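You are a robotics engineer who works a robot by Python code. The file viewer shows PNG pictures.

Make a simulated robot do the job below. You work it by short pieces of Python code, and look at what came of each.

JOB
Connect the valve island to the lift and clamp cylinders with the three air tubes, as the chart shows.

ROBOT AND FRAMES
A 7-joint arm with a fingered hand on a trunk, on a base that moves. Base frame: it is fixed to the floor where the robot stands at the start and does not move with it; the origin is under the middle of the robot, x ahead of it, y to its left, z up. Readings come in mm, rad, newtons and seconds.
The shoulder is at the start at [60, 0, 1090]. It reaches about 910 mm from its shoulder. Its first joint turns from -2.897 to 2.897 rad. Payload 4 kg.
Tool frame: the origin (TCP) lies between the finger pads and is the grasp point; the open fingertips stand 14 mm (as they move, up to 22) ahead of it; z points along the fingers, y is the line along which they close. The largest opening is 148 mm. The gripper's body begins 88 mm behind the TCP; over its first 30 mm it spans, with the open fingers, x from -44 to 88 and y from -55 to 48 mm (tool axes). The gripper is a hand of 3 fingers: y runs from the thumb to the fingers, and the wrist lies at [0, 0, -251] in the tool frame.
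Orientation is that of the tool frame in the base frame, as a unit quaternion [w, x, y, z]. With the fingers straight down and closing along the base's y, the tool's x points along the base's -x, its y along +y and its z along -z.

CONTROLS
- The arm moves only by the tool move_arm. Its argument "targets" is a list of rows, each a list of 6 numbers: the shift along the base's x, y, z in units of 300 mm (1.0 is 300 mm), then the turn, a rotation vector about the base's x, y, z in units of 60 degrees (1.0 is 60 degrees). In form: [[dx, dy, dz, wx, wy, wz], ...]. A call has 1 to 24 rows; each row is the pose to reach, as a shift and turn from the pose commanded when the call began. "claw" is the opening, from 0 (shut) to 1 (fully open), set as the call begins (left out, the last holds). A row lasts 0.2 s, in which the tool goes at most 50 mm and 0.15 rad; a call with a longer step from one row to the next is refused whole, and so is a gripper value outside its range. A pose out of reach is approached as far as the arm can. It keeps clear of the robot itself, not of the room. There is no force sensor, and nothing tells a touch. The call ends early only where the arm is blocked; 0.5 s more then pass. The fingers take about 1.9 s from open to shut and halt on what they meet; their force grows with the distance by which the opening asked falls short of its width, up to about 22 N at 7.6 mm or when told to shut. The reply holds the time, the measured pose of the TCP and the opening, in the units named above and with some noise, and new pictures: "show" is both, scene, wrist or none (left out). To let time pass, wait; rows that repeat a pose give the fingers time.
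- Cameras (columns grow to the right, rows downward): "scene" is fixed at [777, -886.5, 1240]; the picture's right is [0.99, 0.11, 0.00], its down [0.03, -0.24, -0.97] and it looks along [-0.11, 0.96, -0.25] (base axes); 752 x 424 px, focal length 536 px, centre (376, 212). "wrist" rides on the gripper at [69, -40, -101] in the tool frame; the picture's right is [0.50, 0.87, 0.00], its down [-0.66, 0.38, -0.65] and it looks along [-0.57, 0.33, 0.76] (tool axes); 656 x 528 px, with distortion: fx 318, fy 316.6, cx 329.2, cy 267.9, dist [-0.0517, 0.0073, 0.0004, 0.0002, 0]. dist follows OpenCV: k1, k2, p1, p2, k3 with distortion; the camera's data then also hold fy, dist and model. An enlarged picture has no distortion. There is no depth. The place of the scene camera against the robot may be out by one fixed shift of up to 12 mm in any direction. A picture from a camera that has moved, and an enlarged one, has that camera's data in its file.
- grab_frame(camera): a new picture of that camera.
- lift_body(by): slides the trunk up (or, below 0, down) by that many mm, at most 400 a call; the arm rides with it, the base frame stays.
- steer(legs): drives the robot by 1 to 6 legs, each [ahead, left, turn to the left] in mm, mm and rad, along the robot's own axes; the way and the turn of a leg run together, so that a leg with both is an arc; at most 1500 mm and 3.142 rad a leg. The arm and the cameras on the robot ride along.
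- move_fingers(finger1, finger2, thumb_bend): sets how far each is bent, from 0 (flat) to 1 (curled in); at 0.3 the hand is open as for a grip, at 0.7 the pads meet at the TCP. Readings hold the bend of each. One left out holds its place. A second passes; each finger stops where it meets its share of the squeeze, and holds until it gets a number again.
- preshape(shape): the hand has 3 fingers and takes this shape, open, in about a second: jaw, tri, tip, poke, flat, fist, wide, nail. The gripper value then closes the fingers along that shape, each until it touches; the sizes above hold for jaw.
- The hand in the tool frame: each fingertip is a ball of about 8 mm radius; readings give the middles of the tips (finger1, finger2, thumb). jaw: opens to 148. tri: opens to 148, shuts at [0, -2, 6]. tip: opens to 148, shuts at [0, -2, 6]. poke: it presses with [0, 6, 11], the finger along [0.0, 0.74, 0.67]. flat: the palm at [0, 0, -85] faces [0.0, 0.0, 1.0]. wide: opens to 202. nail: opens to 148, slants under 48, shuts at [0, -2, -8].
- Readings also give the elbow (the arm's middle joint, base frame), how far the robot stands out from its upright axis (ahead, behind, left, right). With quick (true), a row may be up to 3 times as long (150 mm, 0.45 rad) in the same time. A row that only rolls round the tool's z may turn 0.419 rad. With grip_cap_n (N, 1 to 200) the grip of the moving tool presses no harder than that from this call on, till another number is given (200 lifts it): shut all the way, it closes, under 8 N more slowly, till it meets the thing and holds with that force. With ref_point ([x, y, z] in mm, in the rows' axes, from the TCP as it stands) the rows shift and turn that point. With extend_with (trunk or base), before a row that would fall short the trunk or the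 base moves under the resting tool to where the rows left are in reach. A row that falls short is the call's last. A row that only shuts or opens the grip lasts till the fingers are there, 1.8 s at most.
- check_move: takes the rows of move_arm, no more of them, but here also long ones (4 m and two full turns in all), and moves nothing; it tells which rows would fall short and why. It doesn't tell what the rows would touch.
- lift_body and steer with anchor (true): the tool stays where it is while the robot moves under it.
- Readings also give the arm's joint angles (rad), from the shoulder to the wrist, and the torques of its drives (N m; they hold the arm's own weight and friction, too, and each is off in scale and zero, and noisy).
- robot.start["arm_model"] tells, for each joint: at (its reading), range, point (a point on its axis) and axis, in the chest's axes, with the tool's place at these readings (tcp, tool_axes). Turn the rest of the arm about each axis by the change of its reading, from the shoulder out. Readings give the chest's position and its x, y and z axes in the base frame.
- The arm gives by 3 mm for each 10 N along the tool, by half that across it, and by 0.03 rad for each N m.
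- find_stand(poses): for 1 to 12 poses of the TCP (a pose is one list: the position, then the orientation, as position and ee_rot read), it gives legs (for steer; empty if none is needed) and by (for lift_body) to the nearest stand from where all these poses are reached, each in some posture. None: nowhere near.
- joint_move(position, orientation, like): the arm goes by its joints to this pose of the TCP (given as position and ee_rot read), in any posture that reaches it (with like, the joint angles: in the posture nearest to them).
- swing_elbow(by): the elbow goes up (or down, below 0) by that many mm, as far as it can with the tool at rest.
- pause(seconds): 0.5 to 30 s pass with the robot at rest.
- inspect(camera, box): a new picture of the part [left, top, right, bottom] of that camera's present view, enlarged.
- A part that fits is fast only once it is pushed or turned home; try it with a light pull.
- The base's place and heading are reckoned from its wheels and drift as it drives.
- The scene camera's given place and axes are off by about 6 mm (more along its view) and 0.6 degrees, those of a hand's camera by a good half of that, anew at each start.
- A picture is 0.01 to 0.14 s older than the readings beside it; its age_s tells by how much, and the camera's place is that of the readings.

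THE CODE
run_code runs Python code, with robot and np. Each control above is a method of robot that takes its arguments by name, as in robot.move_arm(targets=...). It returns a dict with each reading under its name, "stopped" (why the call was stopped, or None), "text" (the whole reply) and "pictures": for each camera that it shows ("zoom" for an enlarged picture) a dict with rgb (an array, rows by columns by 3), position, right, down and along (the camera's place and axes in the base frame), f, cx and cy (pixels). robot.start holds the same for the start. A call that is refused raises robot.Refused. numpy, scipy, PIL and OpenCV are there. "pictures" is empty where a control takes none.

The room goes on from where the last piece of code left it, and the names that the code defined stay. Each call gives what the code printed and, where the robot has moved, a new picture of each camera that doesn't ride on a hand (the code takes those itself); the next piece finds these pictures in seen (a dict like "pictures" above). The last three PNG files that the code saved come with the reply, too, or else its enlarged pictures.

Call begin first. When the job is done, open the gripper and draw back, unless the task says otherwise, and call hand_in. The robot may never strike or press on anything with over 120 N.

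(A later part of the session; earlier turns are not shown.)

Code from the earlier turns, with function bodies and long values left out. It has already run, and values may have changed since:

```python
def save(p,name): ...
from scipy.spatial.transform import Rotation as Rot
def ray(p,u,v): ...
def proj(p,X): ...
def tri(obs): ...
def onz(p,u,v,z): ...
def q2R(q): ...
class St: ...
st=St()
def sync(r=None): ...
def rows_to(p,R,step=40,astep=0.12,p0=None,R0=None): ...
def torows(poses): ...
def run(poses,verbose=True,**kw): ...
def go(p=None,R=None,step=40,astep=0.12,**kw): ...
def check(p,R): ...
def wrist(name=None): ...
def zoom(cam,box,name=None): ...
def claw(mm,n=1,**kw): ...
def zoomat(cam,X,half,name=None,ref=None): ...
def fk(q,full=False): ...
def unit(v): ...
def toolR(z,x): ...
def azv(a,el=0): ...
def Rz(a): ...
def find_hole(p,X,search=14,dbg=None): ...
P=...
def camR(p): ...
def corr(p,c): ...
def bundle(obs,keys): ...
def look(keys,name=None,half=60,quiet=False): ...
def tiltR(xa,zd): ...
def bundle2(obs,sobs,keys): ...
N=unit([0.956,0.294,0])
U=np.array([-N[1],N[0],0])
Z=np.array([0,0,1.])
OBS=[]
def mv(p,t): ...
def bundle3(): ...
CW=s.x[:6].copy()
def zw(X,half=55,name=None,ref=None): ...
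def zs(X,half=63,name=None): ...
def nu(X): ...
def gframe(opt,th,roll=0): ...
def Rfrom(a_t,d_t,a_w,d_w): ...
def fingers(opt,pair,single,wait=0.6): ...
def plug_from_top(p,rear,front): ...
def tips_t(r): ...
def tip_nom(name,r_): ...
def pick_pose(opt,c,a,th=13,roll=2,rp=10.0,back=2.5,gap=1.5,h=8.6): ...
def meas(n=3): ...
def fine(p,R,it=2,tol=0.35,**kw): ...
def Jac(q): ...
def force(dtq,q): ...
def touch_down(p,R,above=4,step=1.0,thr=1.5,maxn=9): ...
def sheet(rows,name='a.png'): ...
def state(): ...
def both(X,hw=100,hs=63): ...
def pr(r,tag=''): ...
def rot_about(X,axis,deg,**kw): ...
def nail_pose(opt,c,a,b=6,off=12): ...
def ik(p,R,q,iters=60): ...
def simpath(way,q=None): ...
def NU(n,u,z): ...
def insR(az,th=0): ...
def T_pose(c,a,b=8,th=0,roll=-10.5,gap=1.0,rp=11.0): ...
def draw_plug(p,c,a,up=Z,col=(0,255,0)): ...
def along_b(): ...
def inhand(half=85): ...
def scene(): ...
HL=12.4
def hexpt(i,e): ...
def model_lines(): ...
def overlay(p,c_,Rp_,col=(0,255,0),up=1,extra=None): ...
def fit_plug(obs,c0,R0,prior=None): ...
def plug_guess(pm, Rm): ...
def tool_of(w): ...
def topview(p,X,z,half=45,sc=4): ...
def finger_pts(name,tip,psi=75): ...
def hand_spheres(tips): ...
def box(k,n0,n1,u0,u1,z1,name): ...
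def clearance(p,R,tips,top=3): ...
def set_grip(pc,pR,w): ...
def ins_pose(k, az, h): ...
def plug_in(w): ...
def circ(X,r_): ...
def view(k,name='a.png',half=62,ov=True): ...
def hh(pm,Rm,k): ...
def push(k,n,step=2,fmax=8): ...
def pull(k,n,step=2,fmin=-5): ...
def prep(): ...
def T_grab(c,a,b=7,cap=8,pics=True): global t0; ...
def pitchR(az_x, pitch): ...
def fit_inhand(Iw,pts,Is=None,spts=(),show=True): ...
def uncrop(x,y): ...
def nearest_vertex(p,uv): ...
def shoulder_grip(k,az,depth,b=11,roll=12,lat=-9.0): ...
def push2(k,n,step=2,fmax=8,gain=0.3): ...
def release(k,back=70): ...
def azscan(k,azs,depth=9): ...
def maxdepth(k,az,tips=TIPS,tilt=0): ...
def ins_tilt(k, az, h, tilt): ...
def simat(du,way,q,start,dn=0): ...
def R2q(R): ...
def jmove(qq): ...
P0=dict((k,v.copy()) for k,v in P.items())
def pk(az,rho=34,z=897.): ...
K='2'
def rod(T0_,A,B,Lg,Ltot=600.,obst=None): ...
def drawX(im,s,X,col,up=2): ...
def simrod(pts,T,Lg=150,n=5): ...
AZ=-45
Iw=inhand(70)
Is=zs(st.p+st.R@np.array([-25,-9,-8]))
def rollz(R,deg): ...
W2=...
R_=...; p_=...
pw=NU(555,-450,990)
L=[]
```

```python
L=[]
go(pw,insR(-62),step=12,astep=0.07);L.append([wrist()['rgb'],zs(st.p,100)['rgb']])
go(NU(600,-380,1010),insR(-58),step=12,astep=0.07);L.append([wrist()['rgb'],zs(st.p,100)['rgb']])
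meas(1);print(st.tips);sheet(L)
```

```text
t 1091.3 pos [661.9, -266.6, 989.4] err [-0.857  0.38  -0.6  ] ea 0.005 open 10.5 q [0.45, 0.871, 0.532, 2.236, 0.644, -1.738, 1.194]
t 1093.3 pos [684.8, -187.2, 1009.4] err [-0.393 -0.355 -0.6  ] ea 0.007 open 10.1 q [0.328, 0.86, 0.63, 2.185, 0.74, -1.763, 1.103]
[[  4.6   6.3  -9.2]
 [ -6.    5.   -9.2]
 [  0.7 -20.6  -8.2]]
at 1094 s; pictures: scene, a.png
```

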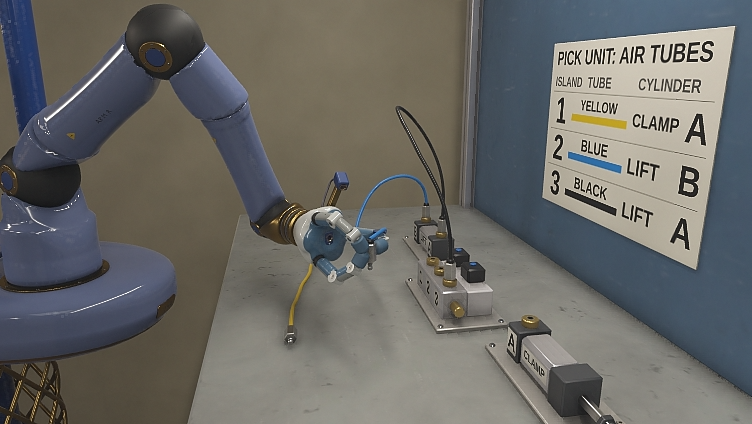

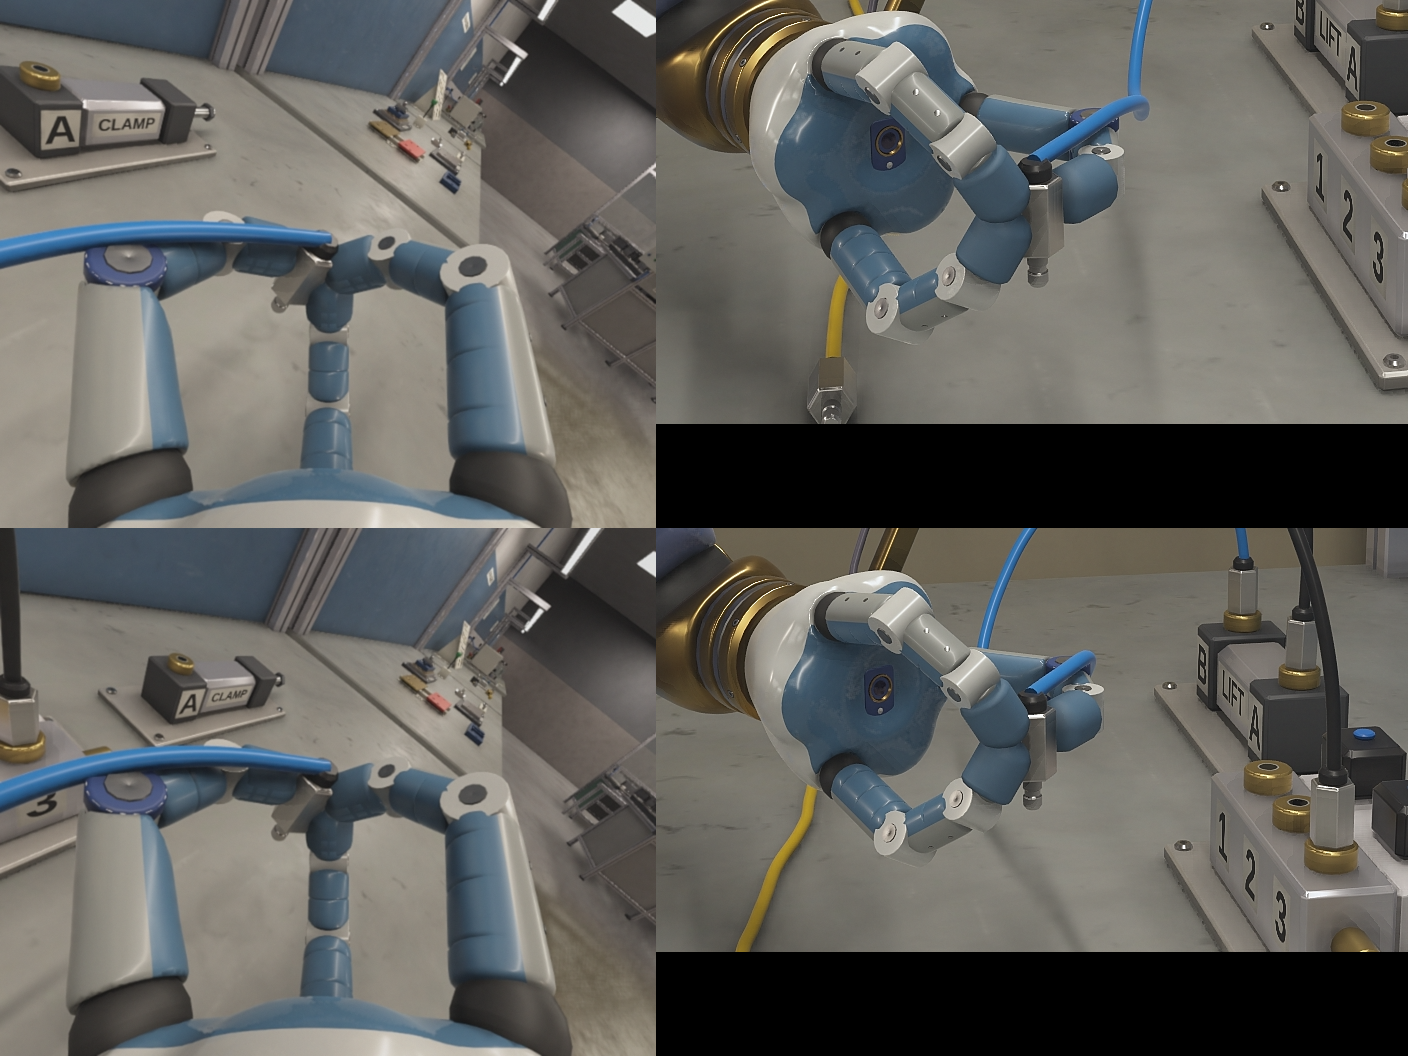

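```python
L=[]
p_,R_=ins_pose(K,-52,45)
simpath([(NU(660,-300,1025),insR(-58)),(p_,R_)])
go(NU(660,-300,1025),insR(-58),step=10,astep=0.07);L.append([wrist()['rgb'],zs(st.p,100)['rgb']])
go(p_,R_,step=10,astep=0.05);L.append([wrist()['rgb'],zs(st.p,100)['rgb']])
meas(1);print(st.tips);sheet(L)
```

```text
[ 719.  -93. 1025.] [ 0.11  0.91  0.67  1.97  0.89 -1.78  0.97] err 0.0 elbow [ 429. -111. 1275.]
[ 785.  -72. 1018.] [ 0.08  0.96  0.62  1.78  0.79 -1.59  0.88] err 0.0 elbow [ 439. -105. 1259.]
t 1096.5 pos [719.4, -93.8, 1024.5] err [ 0.374 -1.057 -0.5  ] ea 0.005 open 10.1 q [0.105, 0.902, 0.653, 1.97, 0.89, -1.772, 0.979]
t 1098.6 pos [784.0, -72.7, 1017.7] err [-1.09  -0.742 -0.481] ea 0.005 open 10.0 q [0.082, 0.96, 0.614, 1.782, 0.784, -1.59, 0.885]
[[  4.6   6.3  -9.2]
 [ -6.    5.   -9.2]
 [  0.7 -20.6  -8.2]]
at 1101 s; pictures: scene, a.png
```

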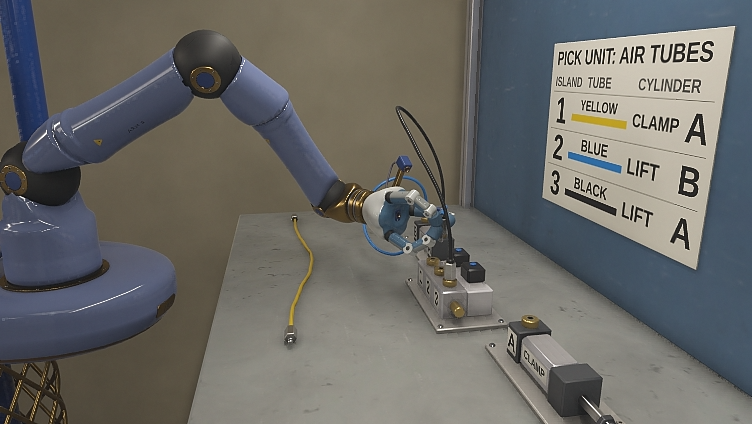

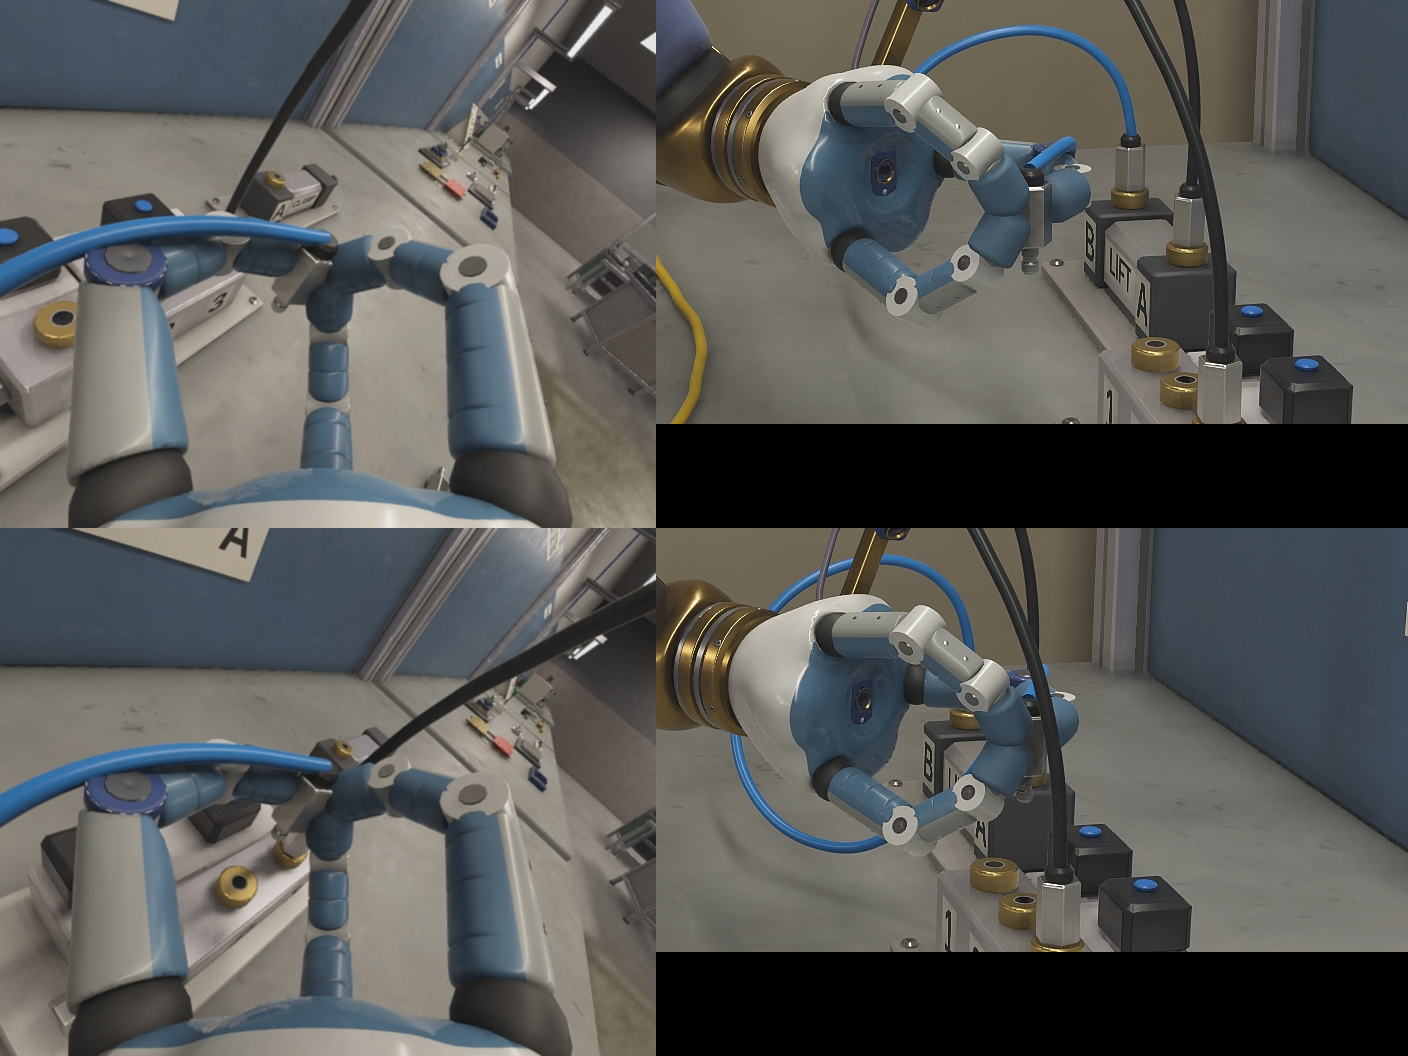

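```python
Iw=inhand(70);Is=zs(st.p+st.R@np.array([-25,-9,-8]));sheet([[Iw['rgb'],Is['rgb']]])
n0=len(OBS);look(['2']);
for z,k,uv in OBS[n0:]: print(k,nu(onz(corr(z,CW),*uv,P[k][2])-P[k]))
```

```text
2 [321.797 260.07 ] 8.2 [333.438 258.948]
2 [0.562 1.073 0.   ]
at 1101 s; pictures: a.png
```

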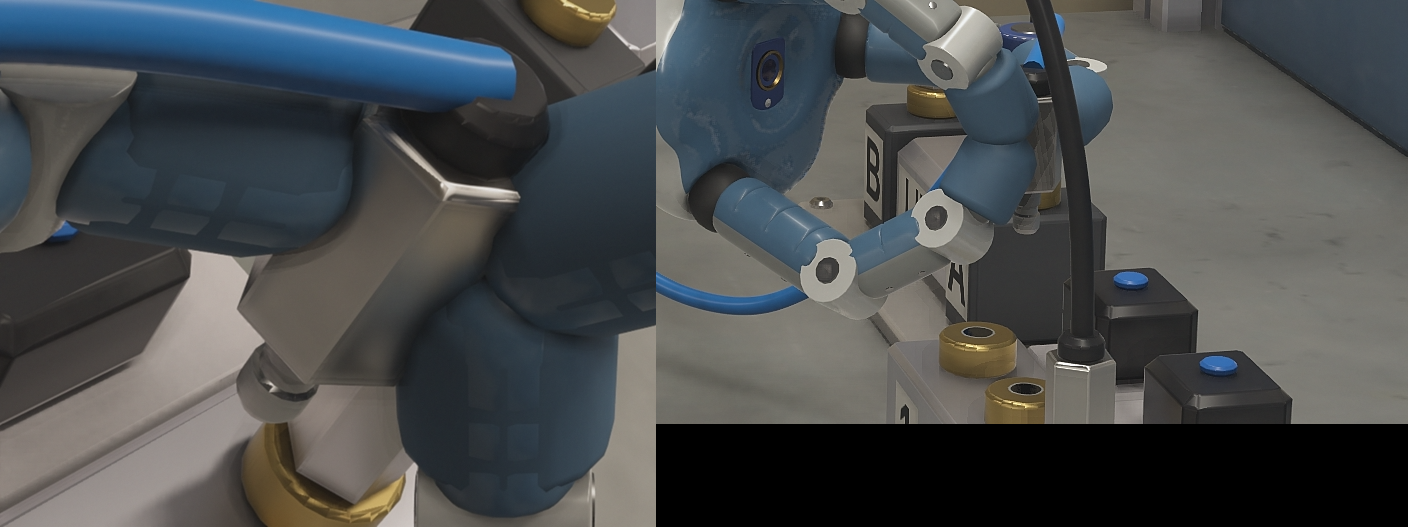

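```python
pc,pR=fit_inhand(Iw,{(2,-1):(443,193),(1,-1):(521,203),(2,1):(306,384),(3,1):(238,309),(3,-1):(366,117),HL+8.3:(278,372)},Is,[(26.3,(1027-656,233))])
print(st.gR)
for az in (-42,-46,-50,-54):
    print(az,[maxdepth(K,az,st.tips,t) for t in (0,3,5)])
```

```text
res [ 0.06 -0.06  0.76  0.04 -0.18 -0.04 -0.37  0.29 -0.15 -0.12  0.27  0.01  0.12  0.03]
grip centre [-3.887 -7.194 -5.813] axis [-0.999 -0.023 -0.042]
[[-0.039  0.028 -0.999]
 [ 0.907  0.421 -0.023]
 [ 0.42  -0.907 -0.042]]
-42 [(np.float64(6.5), ('manif', 'finger2.1')), (np.float64(7.5), ('manif', 'finger2.1')), (np.float64(8.5), ('manif', 'finger2.1'))]
-46 [(np.float64(7.5), ('manif', 'finger2.1')), (np.float64(8.5), ('manif', 'finger2.1')), (np.float64(9.0), ('manif', 'finger2.1'))]
-50 [(np.float64(8.0), ('manif', 'finger2.1')), (np.float64(9.0), ('manif', 'finger2.1')), (np.float64(9.5), ('manif', 'finger2.1'))]
-54 [(np.float64(8.0), ('manif', 'finger2.1')), (np.float64(6.0), ('sol1', 'thumb_b.2')), (np.float64(3.5), ('sol1', 'thumb_b.2'))]
at 1101 s; pictures: a.png
```

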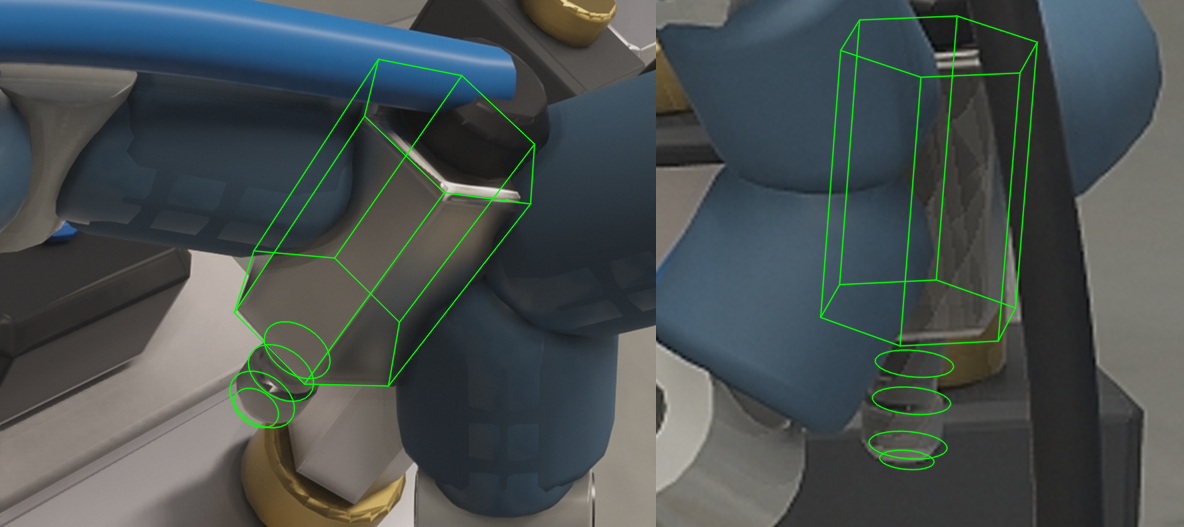

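```python
AZ=-47
go(*ins_pose(K,AZ,25),step=8,astep=0.04)
fine(*ins_pose(K,AZ,10),step=6)
print(clearance(st.p,st.R,st.tips))
view(K);
```

```text
t 1102.2 pos [785.2, -72.4, 1001.5] err [ 0.209 -1.022  1.712] ea 0.009 open 10.0 q [0.079, 0.997, 0.552, 1.827, 0.651, -1.609, 0.96]
fine [785.4  -71.1  984.85] err [0.409 0.278 0.062] rot err [-0.053 -0.056 -0.091] q [0.065, 1.037, 0.536, 1.81, 0.637, -1.625, 0.972]
[(11.2, 'port2', 'finger2.1'), (12.4, 'manif', 'finger2.1'), (20.4, 'sol1', 'thumb_b.2')]
tip-port (n,u,z) [-0.525  0.308  9.184] tilt(n,u) deg [-0.007 -0.092]
  hole by wrist [-0.451  2.768  0.   ] dia 8.3
at 1107 s; pictures: scene, a.png
```

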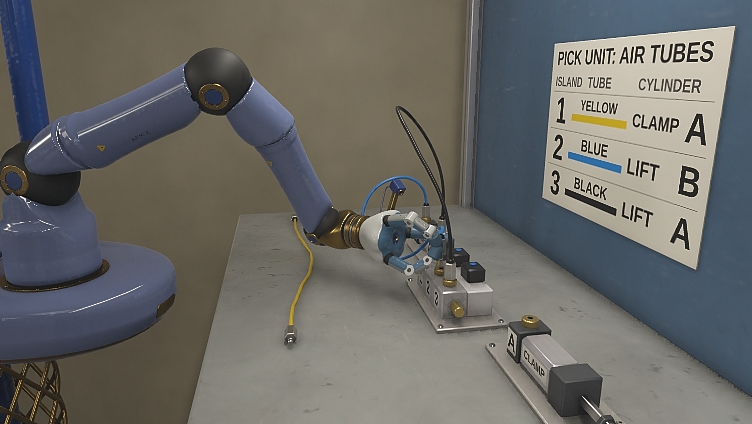

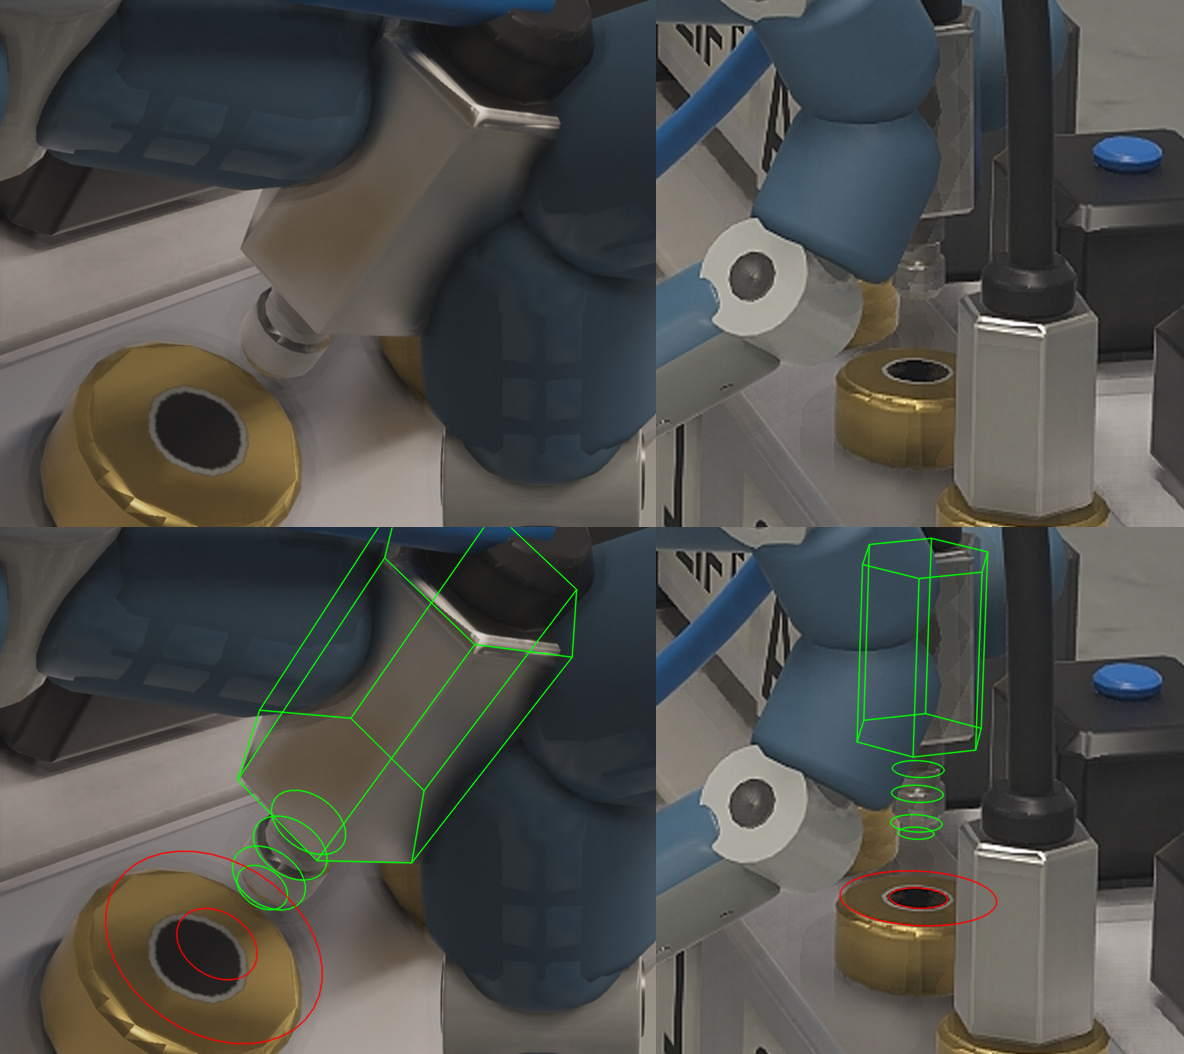

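```python
go(st.p+[0,1.3,-8],step=4,verbose=False);meas(2)
view(K);
```

```text
tip-port (n,u,z) [0.182 0.745 1.004] tilt(n,u) deg [ 0.051 -0.018]
  hole by wrist [0.017 3.937 0.   ] dia 8.5
at 1109 s; pictures: scene, a.png
```

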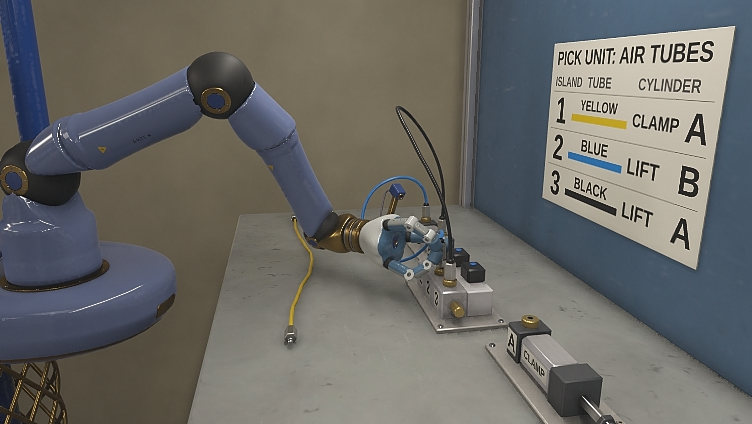

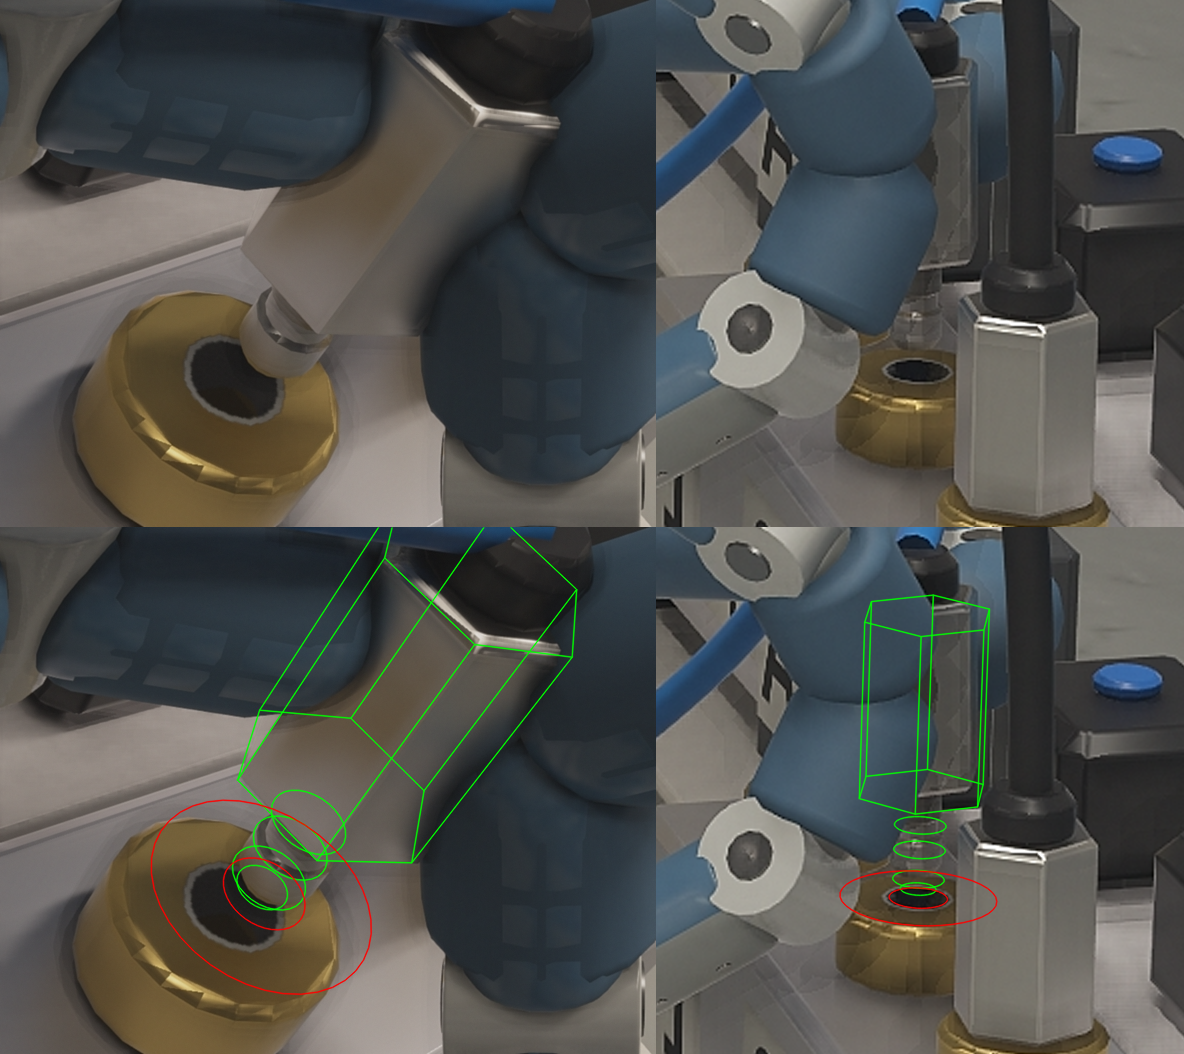

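```python
go(st.p+[0.6,0.9,-0.5],verbose=False)
pm,Rm=meas(3);t0=st.tq.copy();print(hh(pm,Rm,K))
push(K,3,2,4)
view(K,ov=False);
```

```text
[0.344 1.78  1.719]
cmd h -0.7 meas [ 1.4  1.1 -0.4] F [ 0.2 -0.  -0.2] [[4.6, 6.3, -9.2], [-6.0, 5.0, -9.2], [0.7, -20.6, -8.2]]
cmd h -2.7 meas [ 1.3  1.1 -0.9] F [ 0.1  0.  -0. ] [[4.6, 6.3, -9.2], [-6.0, 5.0, -9.2], [0.7, -20.6, -8.2]]
cmd h -4.7 meas [ 0.8  1.3 -3.4] F [-0.2 -0.2  0.6] [[4.6, 6.3, -9.2], [-6.0, 5.0, -9.2], [0.7, -20.6, -8.2]]
tip-port (n,u,z) [ 0.319  1.933 -4.917] tilt(n,u) deg [ 0.056 -0.064]
at 1116 s; pictures: scene, a.png
```

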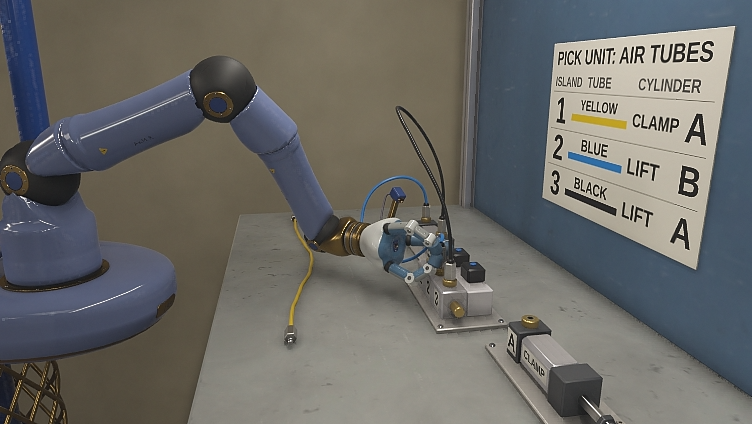

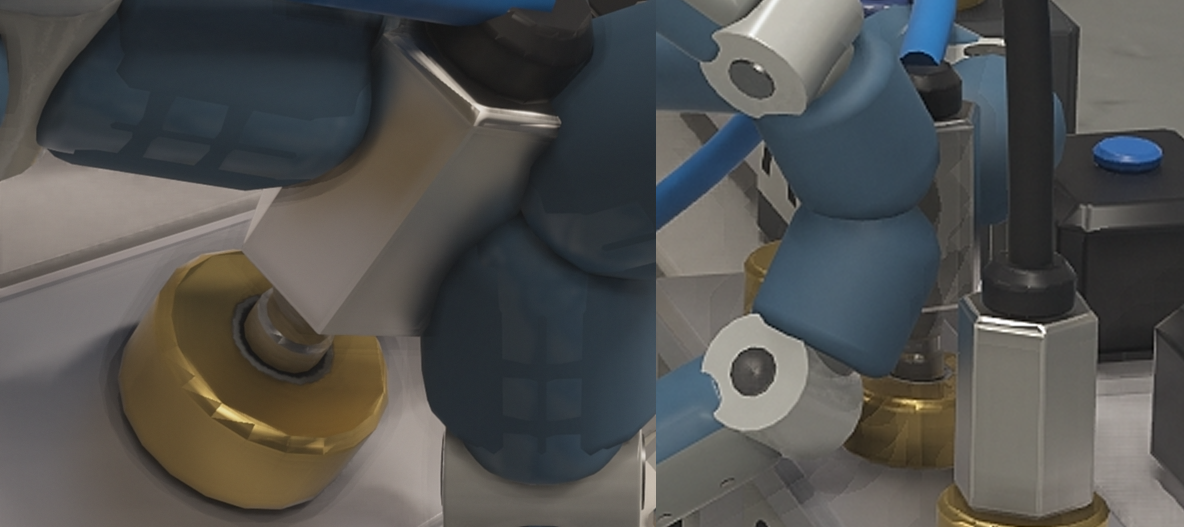

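```python
P[K]=P0[K]+N*0.8+U*1.5-Z*1.6
push(K,3,2,5.5)
print(clearance(*meas(2),st.tips))
view(K,ov=False);
```

```text
cmd h -5.1 meas [ 1.5  0.1 -2.5] F [ 0.2 -0.2  2.6] [[4.8, 5.3, -8.9], [-5.1, 5.2, -8.5], [0.7, -20.6, -8.2]]
cmd h -7.1 meas [ 0.4  1.6 -4.4] F [ 0.1 -0.   4. ] [[4.8, 5.3, -8.9], [-5.1, 5.2, -8.5], [0.7, -20.6, -8.2]]
cmd h -9.1 meas [-0.4  0.6 -6.8] F [ 0.1 -0.   3.5] [[4.8, 5.3, -8.9], [-5.1, 5.2, -8.5], [0.7, -20.6, -8.2]]
[(-0.8, 'manif', 'finger2.1'), (2.2, 'port2', 'finger2.0'), (6.3, 'sol1', 'thumb_b.1')]
tip-port (n,u,z) [-1.838 -1.219 -7.105] tilt(n,u) deg [-0.002 -0.036]
at 1121 s; pictures: scene, a.png
```

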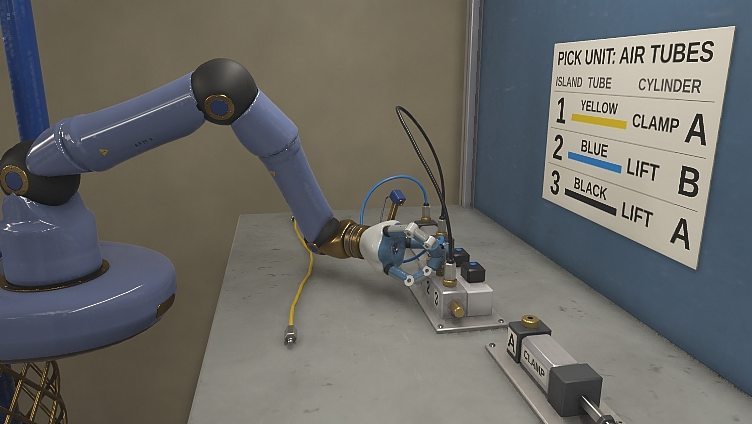

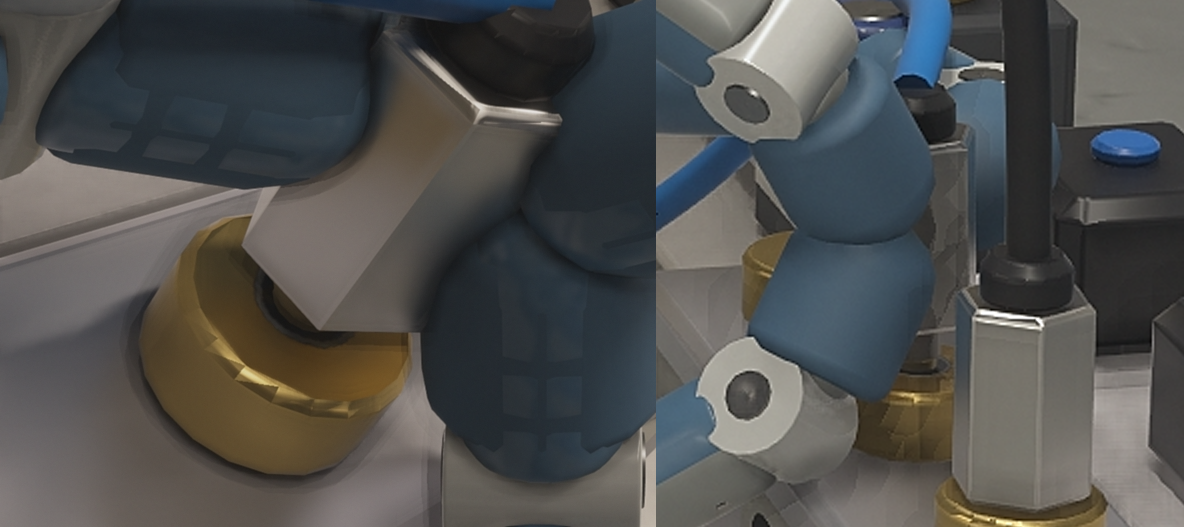

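```python
g_save=(st.gc.copy(),st.ga.copy(),st.gR.copy())
to=np.array([[19,11.3,-7],[-19,11.3,-7],[0.4,-29.7,-7.2]]);tm=to.copy();tm[2]=[0.4,-24.4,-8.2];tcl=np.array([[6.7,4.4,-9.8],[-4.8,7.2,-8.7],[0,-19,-8.1]])
print(clearance(st.p+[0,0,3],st.R,tm,4));print(clearance(st.p+[0,0,5],st.R,to,4))
for az in (-47,-43,-39):
    p1,R1=shoulder_grip(K,az,8.0);p2,R2=shoulder_grip(K,az,18.0)
    print(az,'open',clearance(p1,R1,to,3),'\n   deep',clearance(p2,R2,tcl,4))
st.gc,st.ga,st.gR=g_save
```

```text
[(-5.7, 'manif', 'finger2.0'), (0.7, 'port2', 'finger2.0'), (3.8, 'sol1', 'thumb_b.1'), (14.8, 'port1', 'thumb_b.1')]
[(-4.6, 'manif', 'finger2.0'), (1.7, 'port2', 'finger2.0'), (3.7, 'sol1', 'thumb_b.1'), (17.5, 'plate', 'finger2.2')]
-47 open [(-0.5, 'sol1', 'thumb_b.1'), (3.9, 'manif', 'finger2.1'), (9.7, 'port2', 'finger2.0')] 
   deep [(0.6, 'manif', 'finger2.1'), (2.8, 'sol1', 'thumb_b.1'), (2.9, 'port1', 'thumb_b.1'), (3.3, 'port2', 'finger2.0')]
-43 open [(0.5, 'sol1', 'thumb_b.1'), (2.7, 'manif', 'finger2.1'), (9.7, 'port2', 'finger2.0')] 
   deep [(0.2, 'manif', 'finger2.1'), (1.1, 'port1', 'thumb_b.1'), (3.3, 'port2', 'finger2.0'), (4.5, 'sol1', 'thumb_b.1')]
-39 open [(1.6, 'manif', 'finger2.1'), (2.0, 'sol1', 'thumb_b.1'), (9.7, 'port2', 'finger2.0')] 
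   deep [(-0.1, 'manif', 'finger2.1'), (-0.0, 'port1', 'thumb_b.1'), (3.3, 'port2', 'finger2.0'), (6.2, 'sol1', 'thumb_b.1')]
at 1121 s; pictures: none, as the robot has not moved
```

```python
go(st.p+[0,0,1.5],verbose=False)
pr(claw(8,grip_cap_n=1));go(st.p+[0,0,1.0],verbose=False);pr(claw(18,grip_cap_n=3));meas(1)
go(st.p+[0,0,3.0],verbose=False);pr(claw(23,grip_cap_n=3))
pr(robot.move_fingers(thumb_bend=0.525));meas(1);print(clearance(st.p+[0,0,1.6],st.R,st.tips))
view(K,ov=False);
```

```text
1122.0 nail 9.6 [0.75, 0.74, 0.56] [[6.3, 6.2, -7.5], [-6.3, 6.5, -8.2], [0.1, -21.7, -6.9]]
 1123.7 nail 20.0 [0.7, 0.71, 0.58] [[15.8, 8.5, -8.3], [-14.2, 10.1, -9.3], [-0.4, -18.2, -8.2]]
 1125.9 nail 23.5 [0.7, 0.7, 0.57] [[16.4, 8.9, -8.7], [-17.3, 9.0, -8.7], [-0.6, -17.8, -8.9]]
 1127.2 fingers 24.6 [0.7, 0.7, 0.53] [[16.4, 8.9, -8.7], [-15.3, 9.9, -9.0], [0.7, -25.9, -7.6]]
[(-2.5, 'manif', 'finger2.1'), (3.1, 'port2', 'finger2.0'), (6.1, 'sol1', 'thumb_b.1')]
tip-port (n,u,z) [-1.077 -0.623 -3.523] tilt(n,u) deg [-0.12  -0.078]
at 1128 s; pictures: scene, a.png
```

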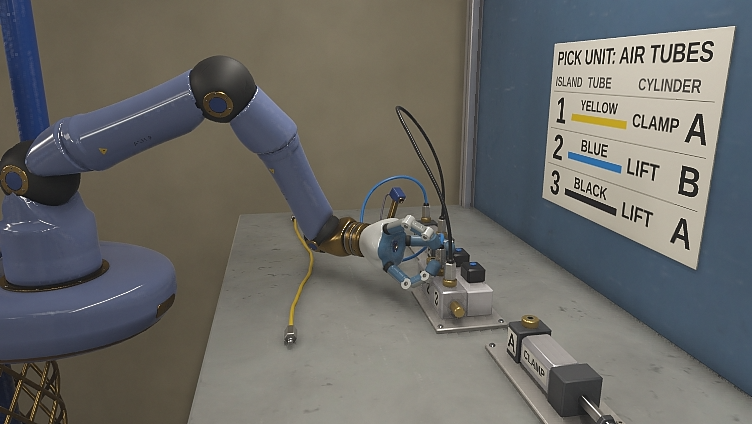

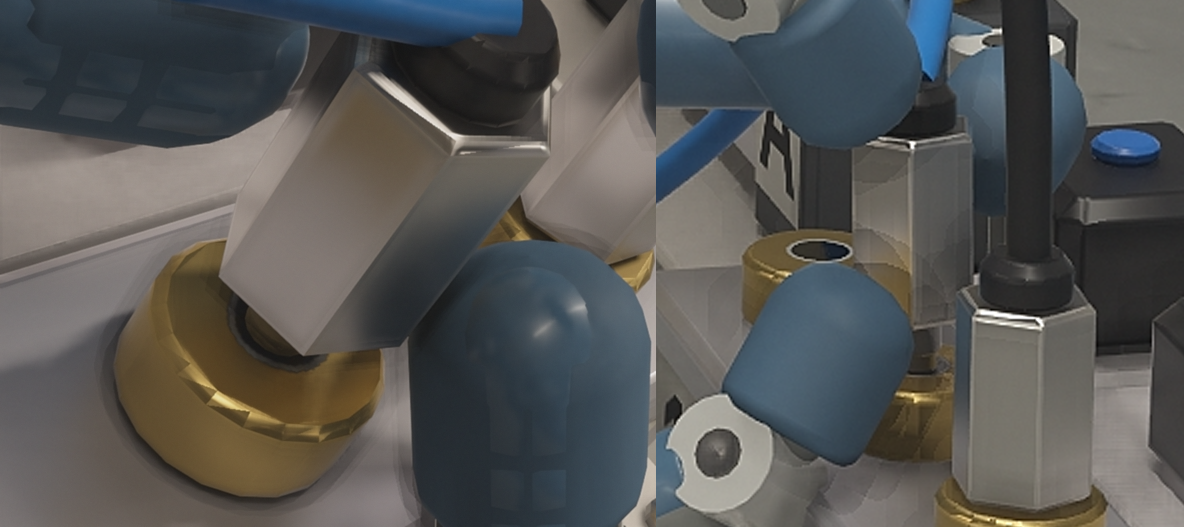

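```python
AZ=-45
p1,R1=shoulder_grip(K,AZ,7.5,lat=-8.0)
go(st.p+[0,0,3],verbose=False)
go(p1+R1@np.array([0,1.2,0]),R1,step=3,astep=.05)
pm,Rm=meas(3);t0=st.tq.copy()
pr(claw(8,grip_cap_n=4));meas(1);print(nu(force(st.tq-t0,st.r['joint angles'])))
pr(claw(0,grip_cap_n=200));meas(2);print(nu(force(st.tq-t0,st.r['joint angles'])),st.tips)
view(K,ov=False);
```

```text
t 1129.7 pos [789.0, -71.9, 973.8] err [ 1.282 -1.576 -0.269] ea 0.004 open 25.8 q [0.047, 1.016, 0.487, 1.826, 0.642, -1.553, 0.827]
 1132.3 nail 16.2 [0.72, 0.72, 0.58] [[12.0, 7.7, -9.8], [-12.1, 8.1, -9.4], [-0.7, -18.3, -7.9]]
[ 1.346  1.408 -0.109]
 1133.7 nail 13.2 [0.74, 0.75, 0.59] [[9.3, 7.3, -9.9], [-6.0, 8.2, -11.3], [-0.4, -17.7, -8.2]]
[1.567 1.011 2.933] [[  9.3   7.3  -9.9]
 [ -6.    8.2 -11.3]
 [ -0.4 -17.7  -8.2]]
tip-port (n,u,z) [-2.135 -2.044 -5.391] tilt(n,u) deg [0.33  0.054]
at 1135 s; pictures: scene, a.png
```

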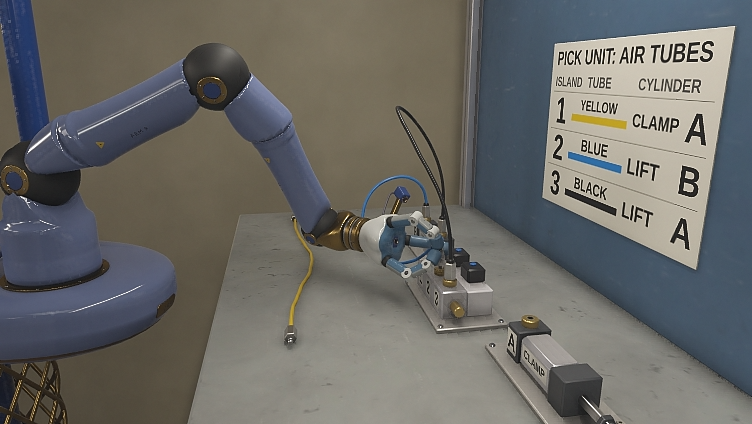

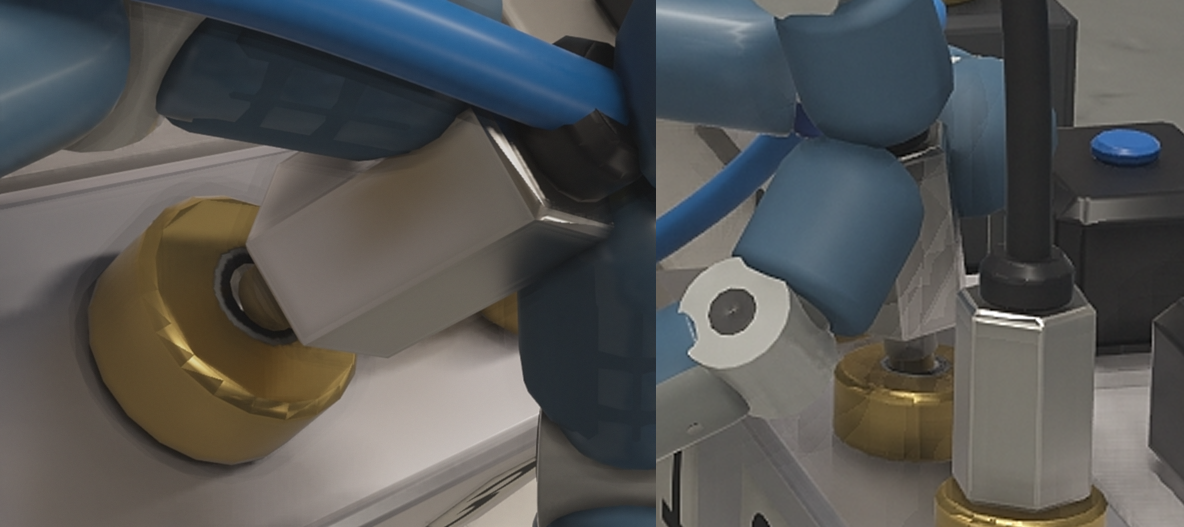

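```python
g_save=(st.gc.copy(),st.ga.copy(),st.gR.copy())
pc0,pR0=plug_in(st.z)
ob=[(st.z,hexpt(*k),uv) for k,uv in {(2,-1):(541,208),(3,-1):(474,108),(2,1):(301,343),(3,1):(247,240),(1,1):(387,357)}.items()]
pc,pR=fit_plug(ob,pc0,pR0@Rot.from_rotvec([0,0,0.3]).as_matrix())
print('axis (n,u,z)',nu(pR[:,2]),'tip-port',nu(pc+pR[:,2]*26.3-P[K]),'centre-port',nu(pc-P[K]))
sheet([[overlay(st.z,pc,pR,extra=[circ(P[K],3.9)])]])
```

```text
res [-0.16  0.32  0.12 -0.43  0.21 -0.04 -0.05  0.13 -0.1  -0.04]
axis (n,u,z) [ 0.15   0.052 -0.987] tip-port [-0.568  0.176 -4.05 ] centre-port [-4.5   -1.198 21.918]
at 1135 s; pictures: a.png
```

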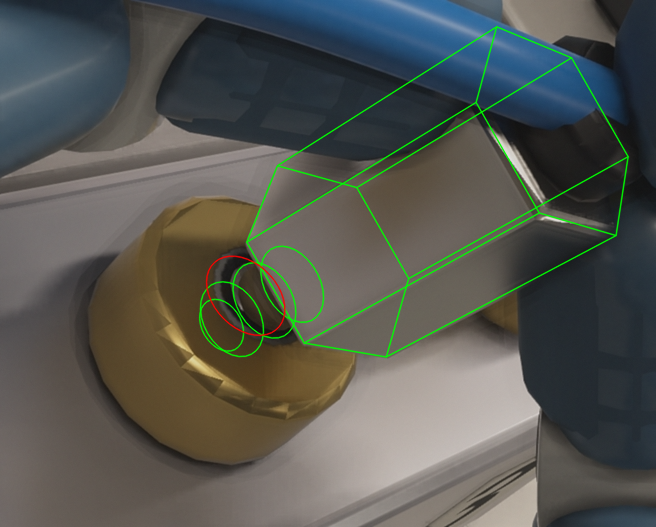

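```python
for i in range(2):
    go(st.p+N*2.0+U*0.8,verbose=False);meas(2);print(nu(force(st.tq-t0,st.r['joint angles'])),st.tips.round(1).tolist())
view(K,ov=False);
```

```text
[-0.144  0.469  3.42 ] [[9.3, 7.3, -9.9], [-6.1, 8.9, -12.0], [0.3, -15.7, -8.2]]
[-0.745  0.478  2.895] [[9.1, 6.3, -10.0], [-5.1, 9.1, -11.5], [0.3, -15.7, -8.2]]
tip-port (n,u,z) [ 1.006 -0.862 -6.415] tilt(n,u) deg [0.249 0.041]
  hole by wrist [-1.073  1.67   0.   ] dia 11.2
at 1138 s; pictures: scene, a.png
```

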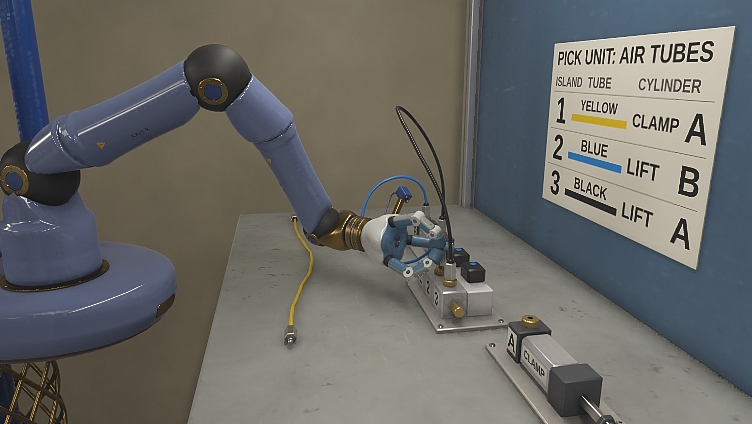

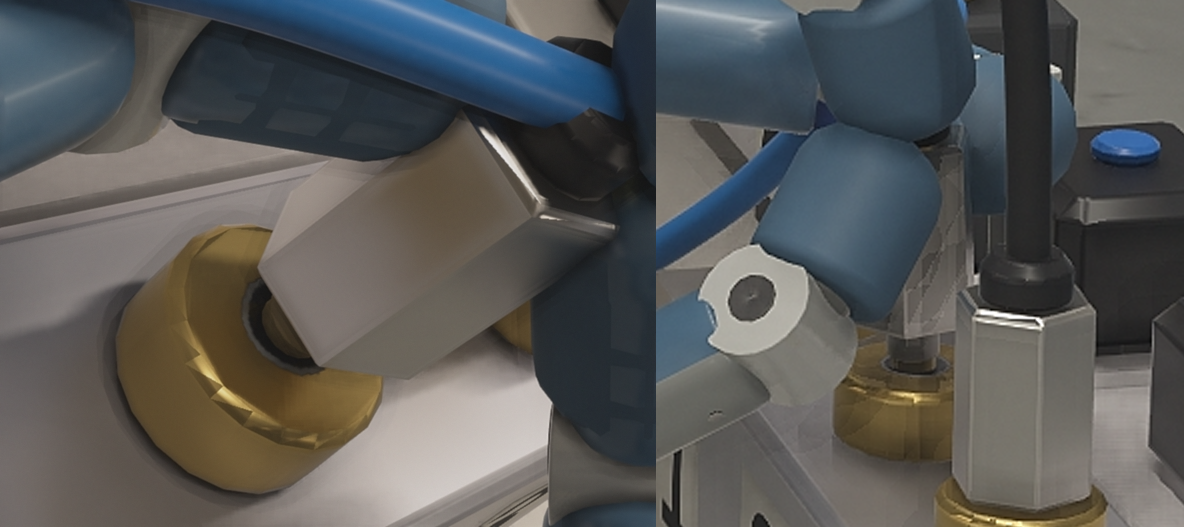

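```python
go(st.p+N*1.0+U*0.3,verbose=False);meas(1)
push2(K,5,2,22)
view(K,ov=False);
```

```text
cmd h -9.3 meas [ 3.7  0.8 -6.1] F [-0.3  0.2  5.5] [[9.1, 6.3, -10.0], [-4.9, 9.1, -11.7], [0.3, -15.7, -8.2]]
cmd h -11.3 meas [ 3.9 -1.5 -7.4] F [-0.1  0.6  7.8] [[9.1, 6.3, -10.0], [-4.9, 9.1, -11.7], [0.3, -15.7, -8.2]]
cmd h -13.3 meas [ 3.8 -1.5 -7.6] F [ 0.4  0.4 10.5] [[9.1, 6.3, -10.0], [-4.9, 9.1, -11.7], [0.3, -15.7, -8.2]]
cmd h -15.3 meas [  3.5  -0.7 -10.7] F [0.7 1.  9.4] [[9.1, 6.3, -10.0], [-4.9, 9.1, -11.7], [0.3, -15.7, -8.2]]
cmd h -17.3 meas [  3.4  -0.5 -12. ] F [0.5 0.4 9.4] [[9.1, 6.3, -10.0], [-4.9, 9.1, -11.7], [0.3, -15.7, -8.2]]
tip-port (n,u,z) [  2.728  -0.764 -12.634] tilt(n,u) deg [ 0.491 -0.043]
at 1146 s; pictures: scene, a.png
```

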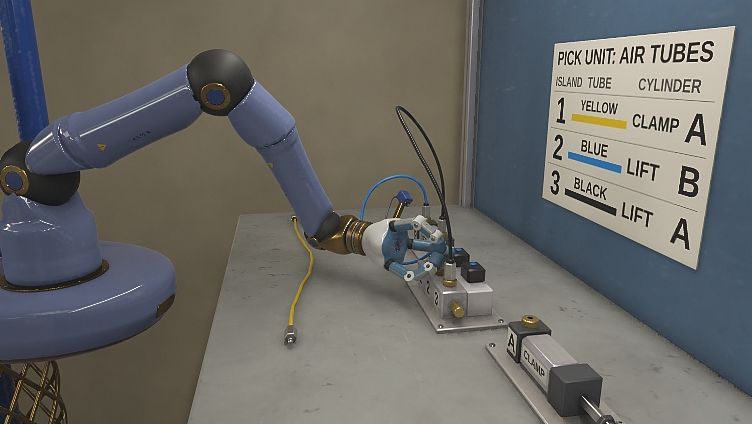

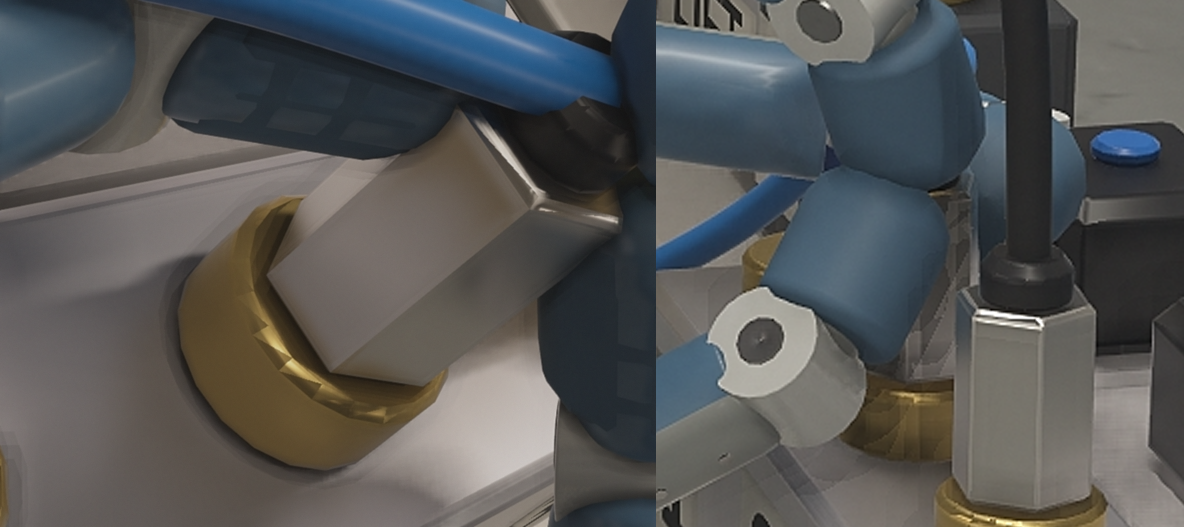

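```python
push2(K,3,2,16)
L=[view(K,ov=False)]
go(st.p+[0,0,7],step=4,verbose=False)
pull(K,6,1.5,-4)
z,zs_=view(K,ov=False)
L.append((z,zs_))
sheet([[a_['rgb'],b_['rgb']] for a_,b_ in L])
```

```text
cmd h -19.3 meas [  4.9  -0.  -13.8] F [ 0.9  0.  11.2] [[9.1, 6.3, -10.0], [-4.9, 9.1, -11.7], [0.3, -15.7, -8.2]]
cmd h -21.3 meas [  3.1  -0.5 -13.4] F [ 2.3 -0.3 14.7] [[9.1, 7.5, -10.0], [-4.9, 9.1, -11.7], [0.3, -15.7, -8.2]]
cmd h -23.3 meas [  5.    0.6 -14.9] F [ 0.7 -0.4 18.5] [[7.7, 7.7, -10.4], [-4.9, 9.1, -11.7], [0.3, -15.7, -8.2]]
tip-port (n,u,z) [  4.799  -1.322 -13.747] tilt(n,u) deg [0.899 0.101]
cmd h -14.8 meas [  4.8  -0.5 -13.5] F [-0.4 -1.4  2.9]
cmd h -13.3 meas [  3.9   0.7 -13.4] F [-1.  -0.3 -1.8]
cmd h -11.8 meas [  2.9  -0.4 -12. ] F [-1.2 -0.1 -3.4]
cmd h -10.3 meas [  4.3   0.5 -11.5] F [-1.6 -0.1 -6.6]
tip-port (n,u,z) [  2.989  -1.157 -11.307] tilt(n,u) deg [ 0.403 -0.028]
at 1157 s; pictures: scene, a.png
```

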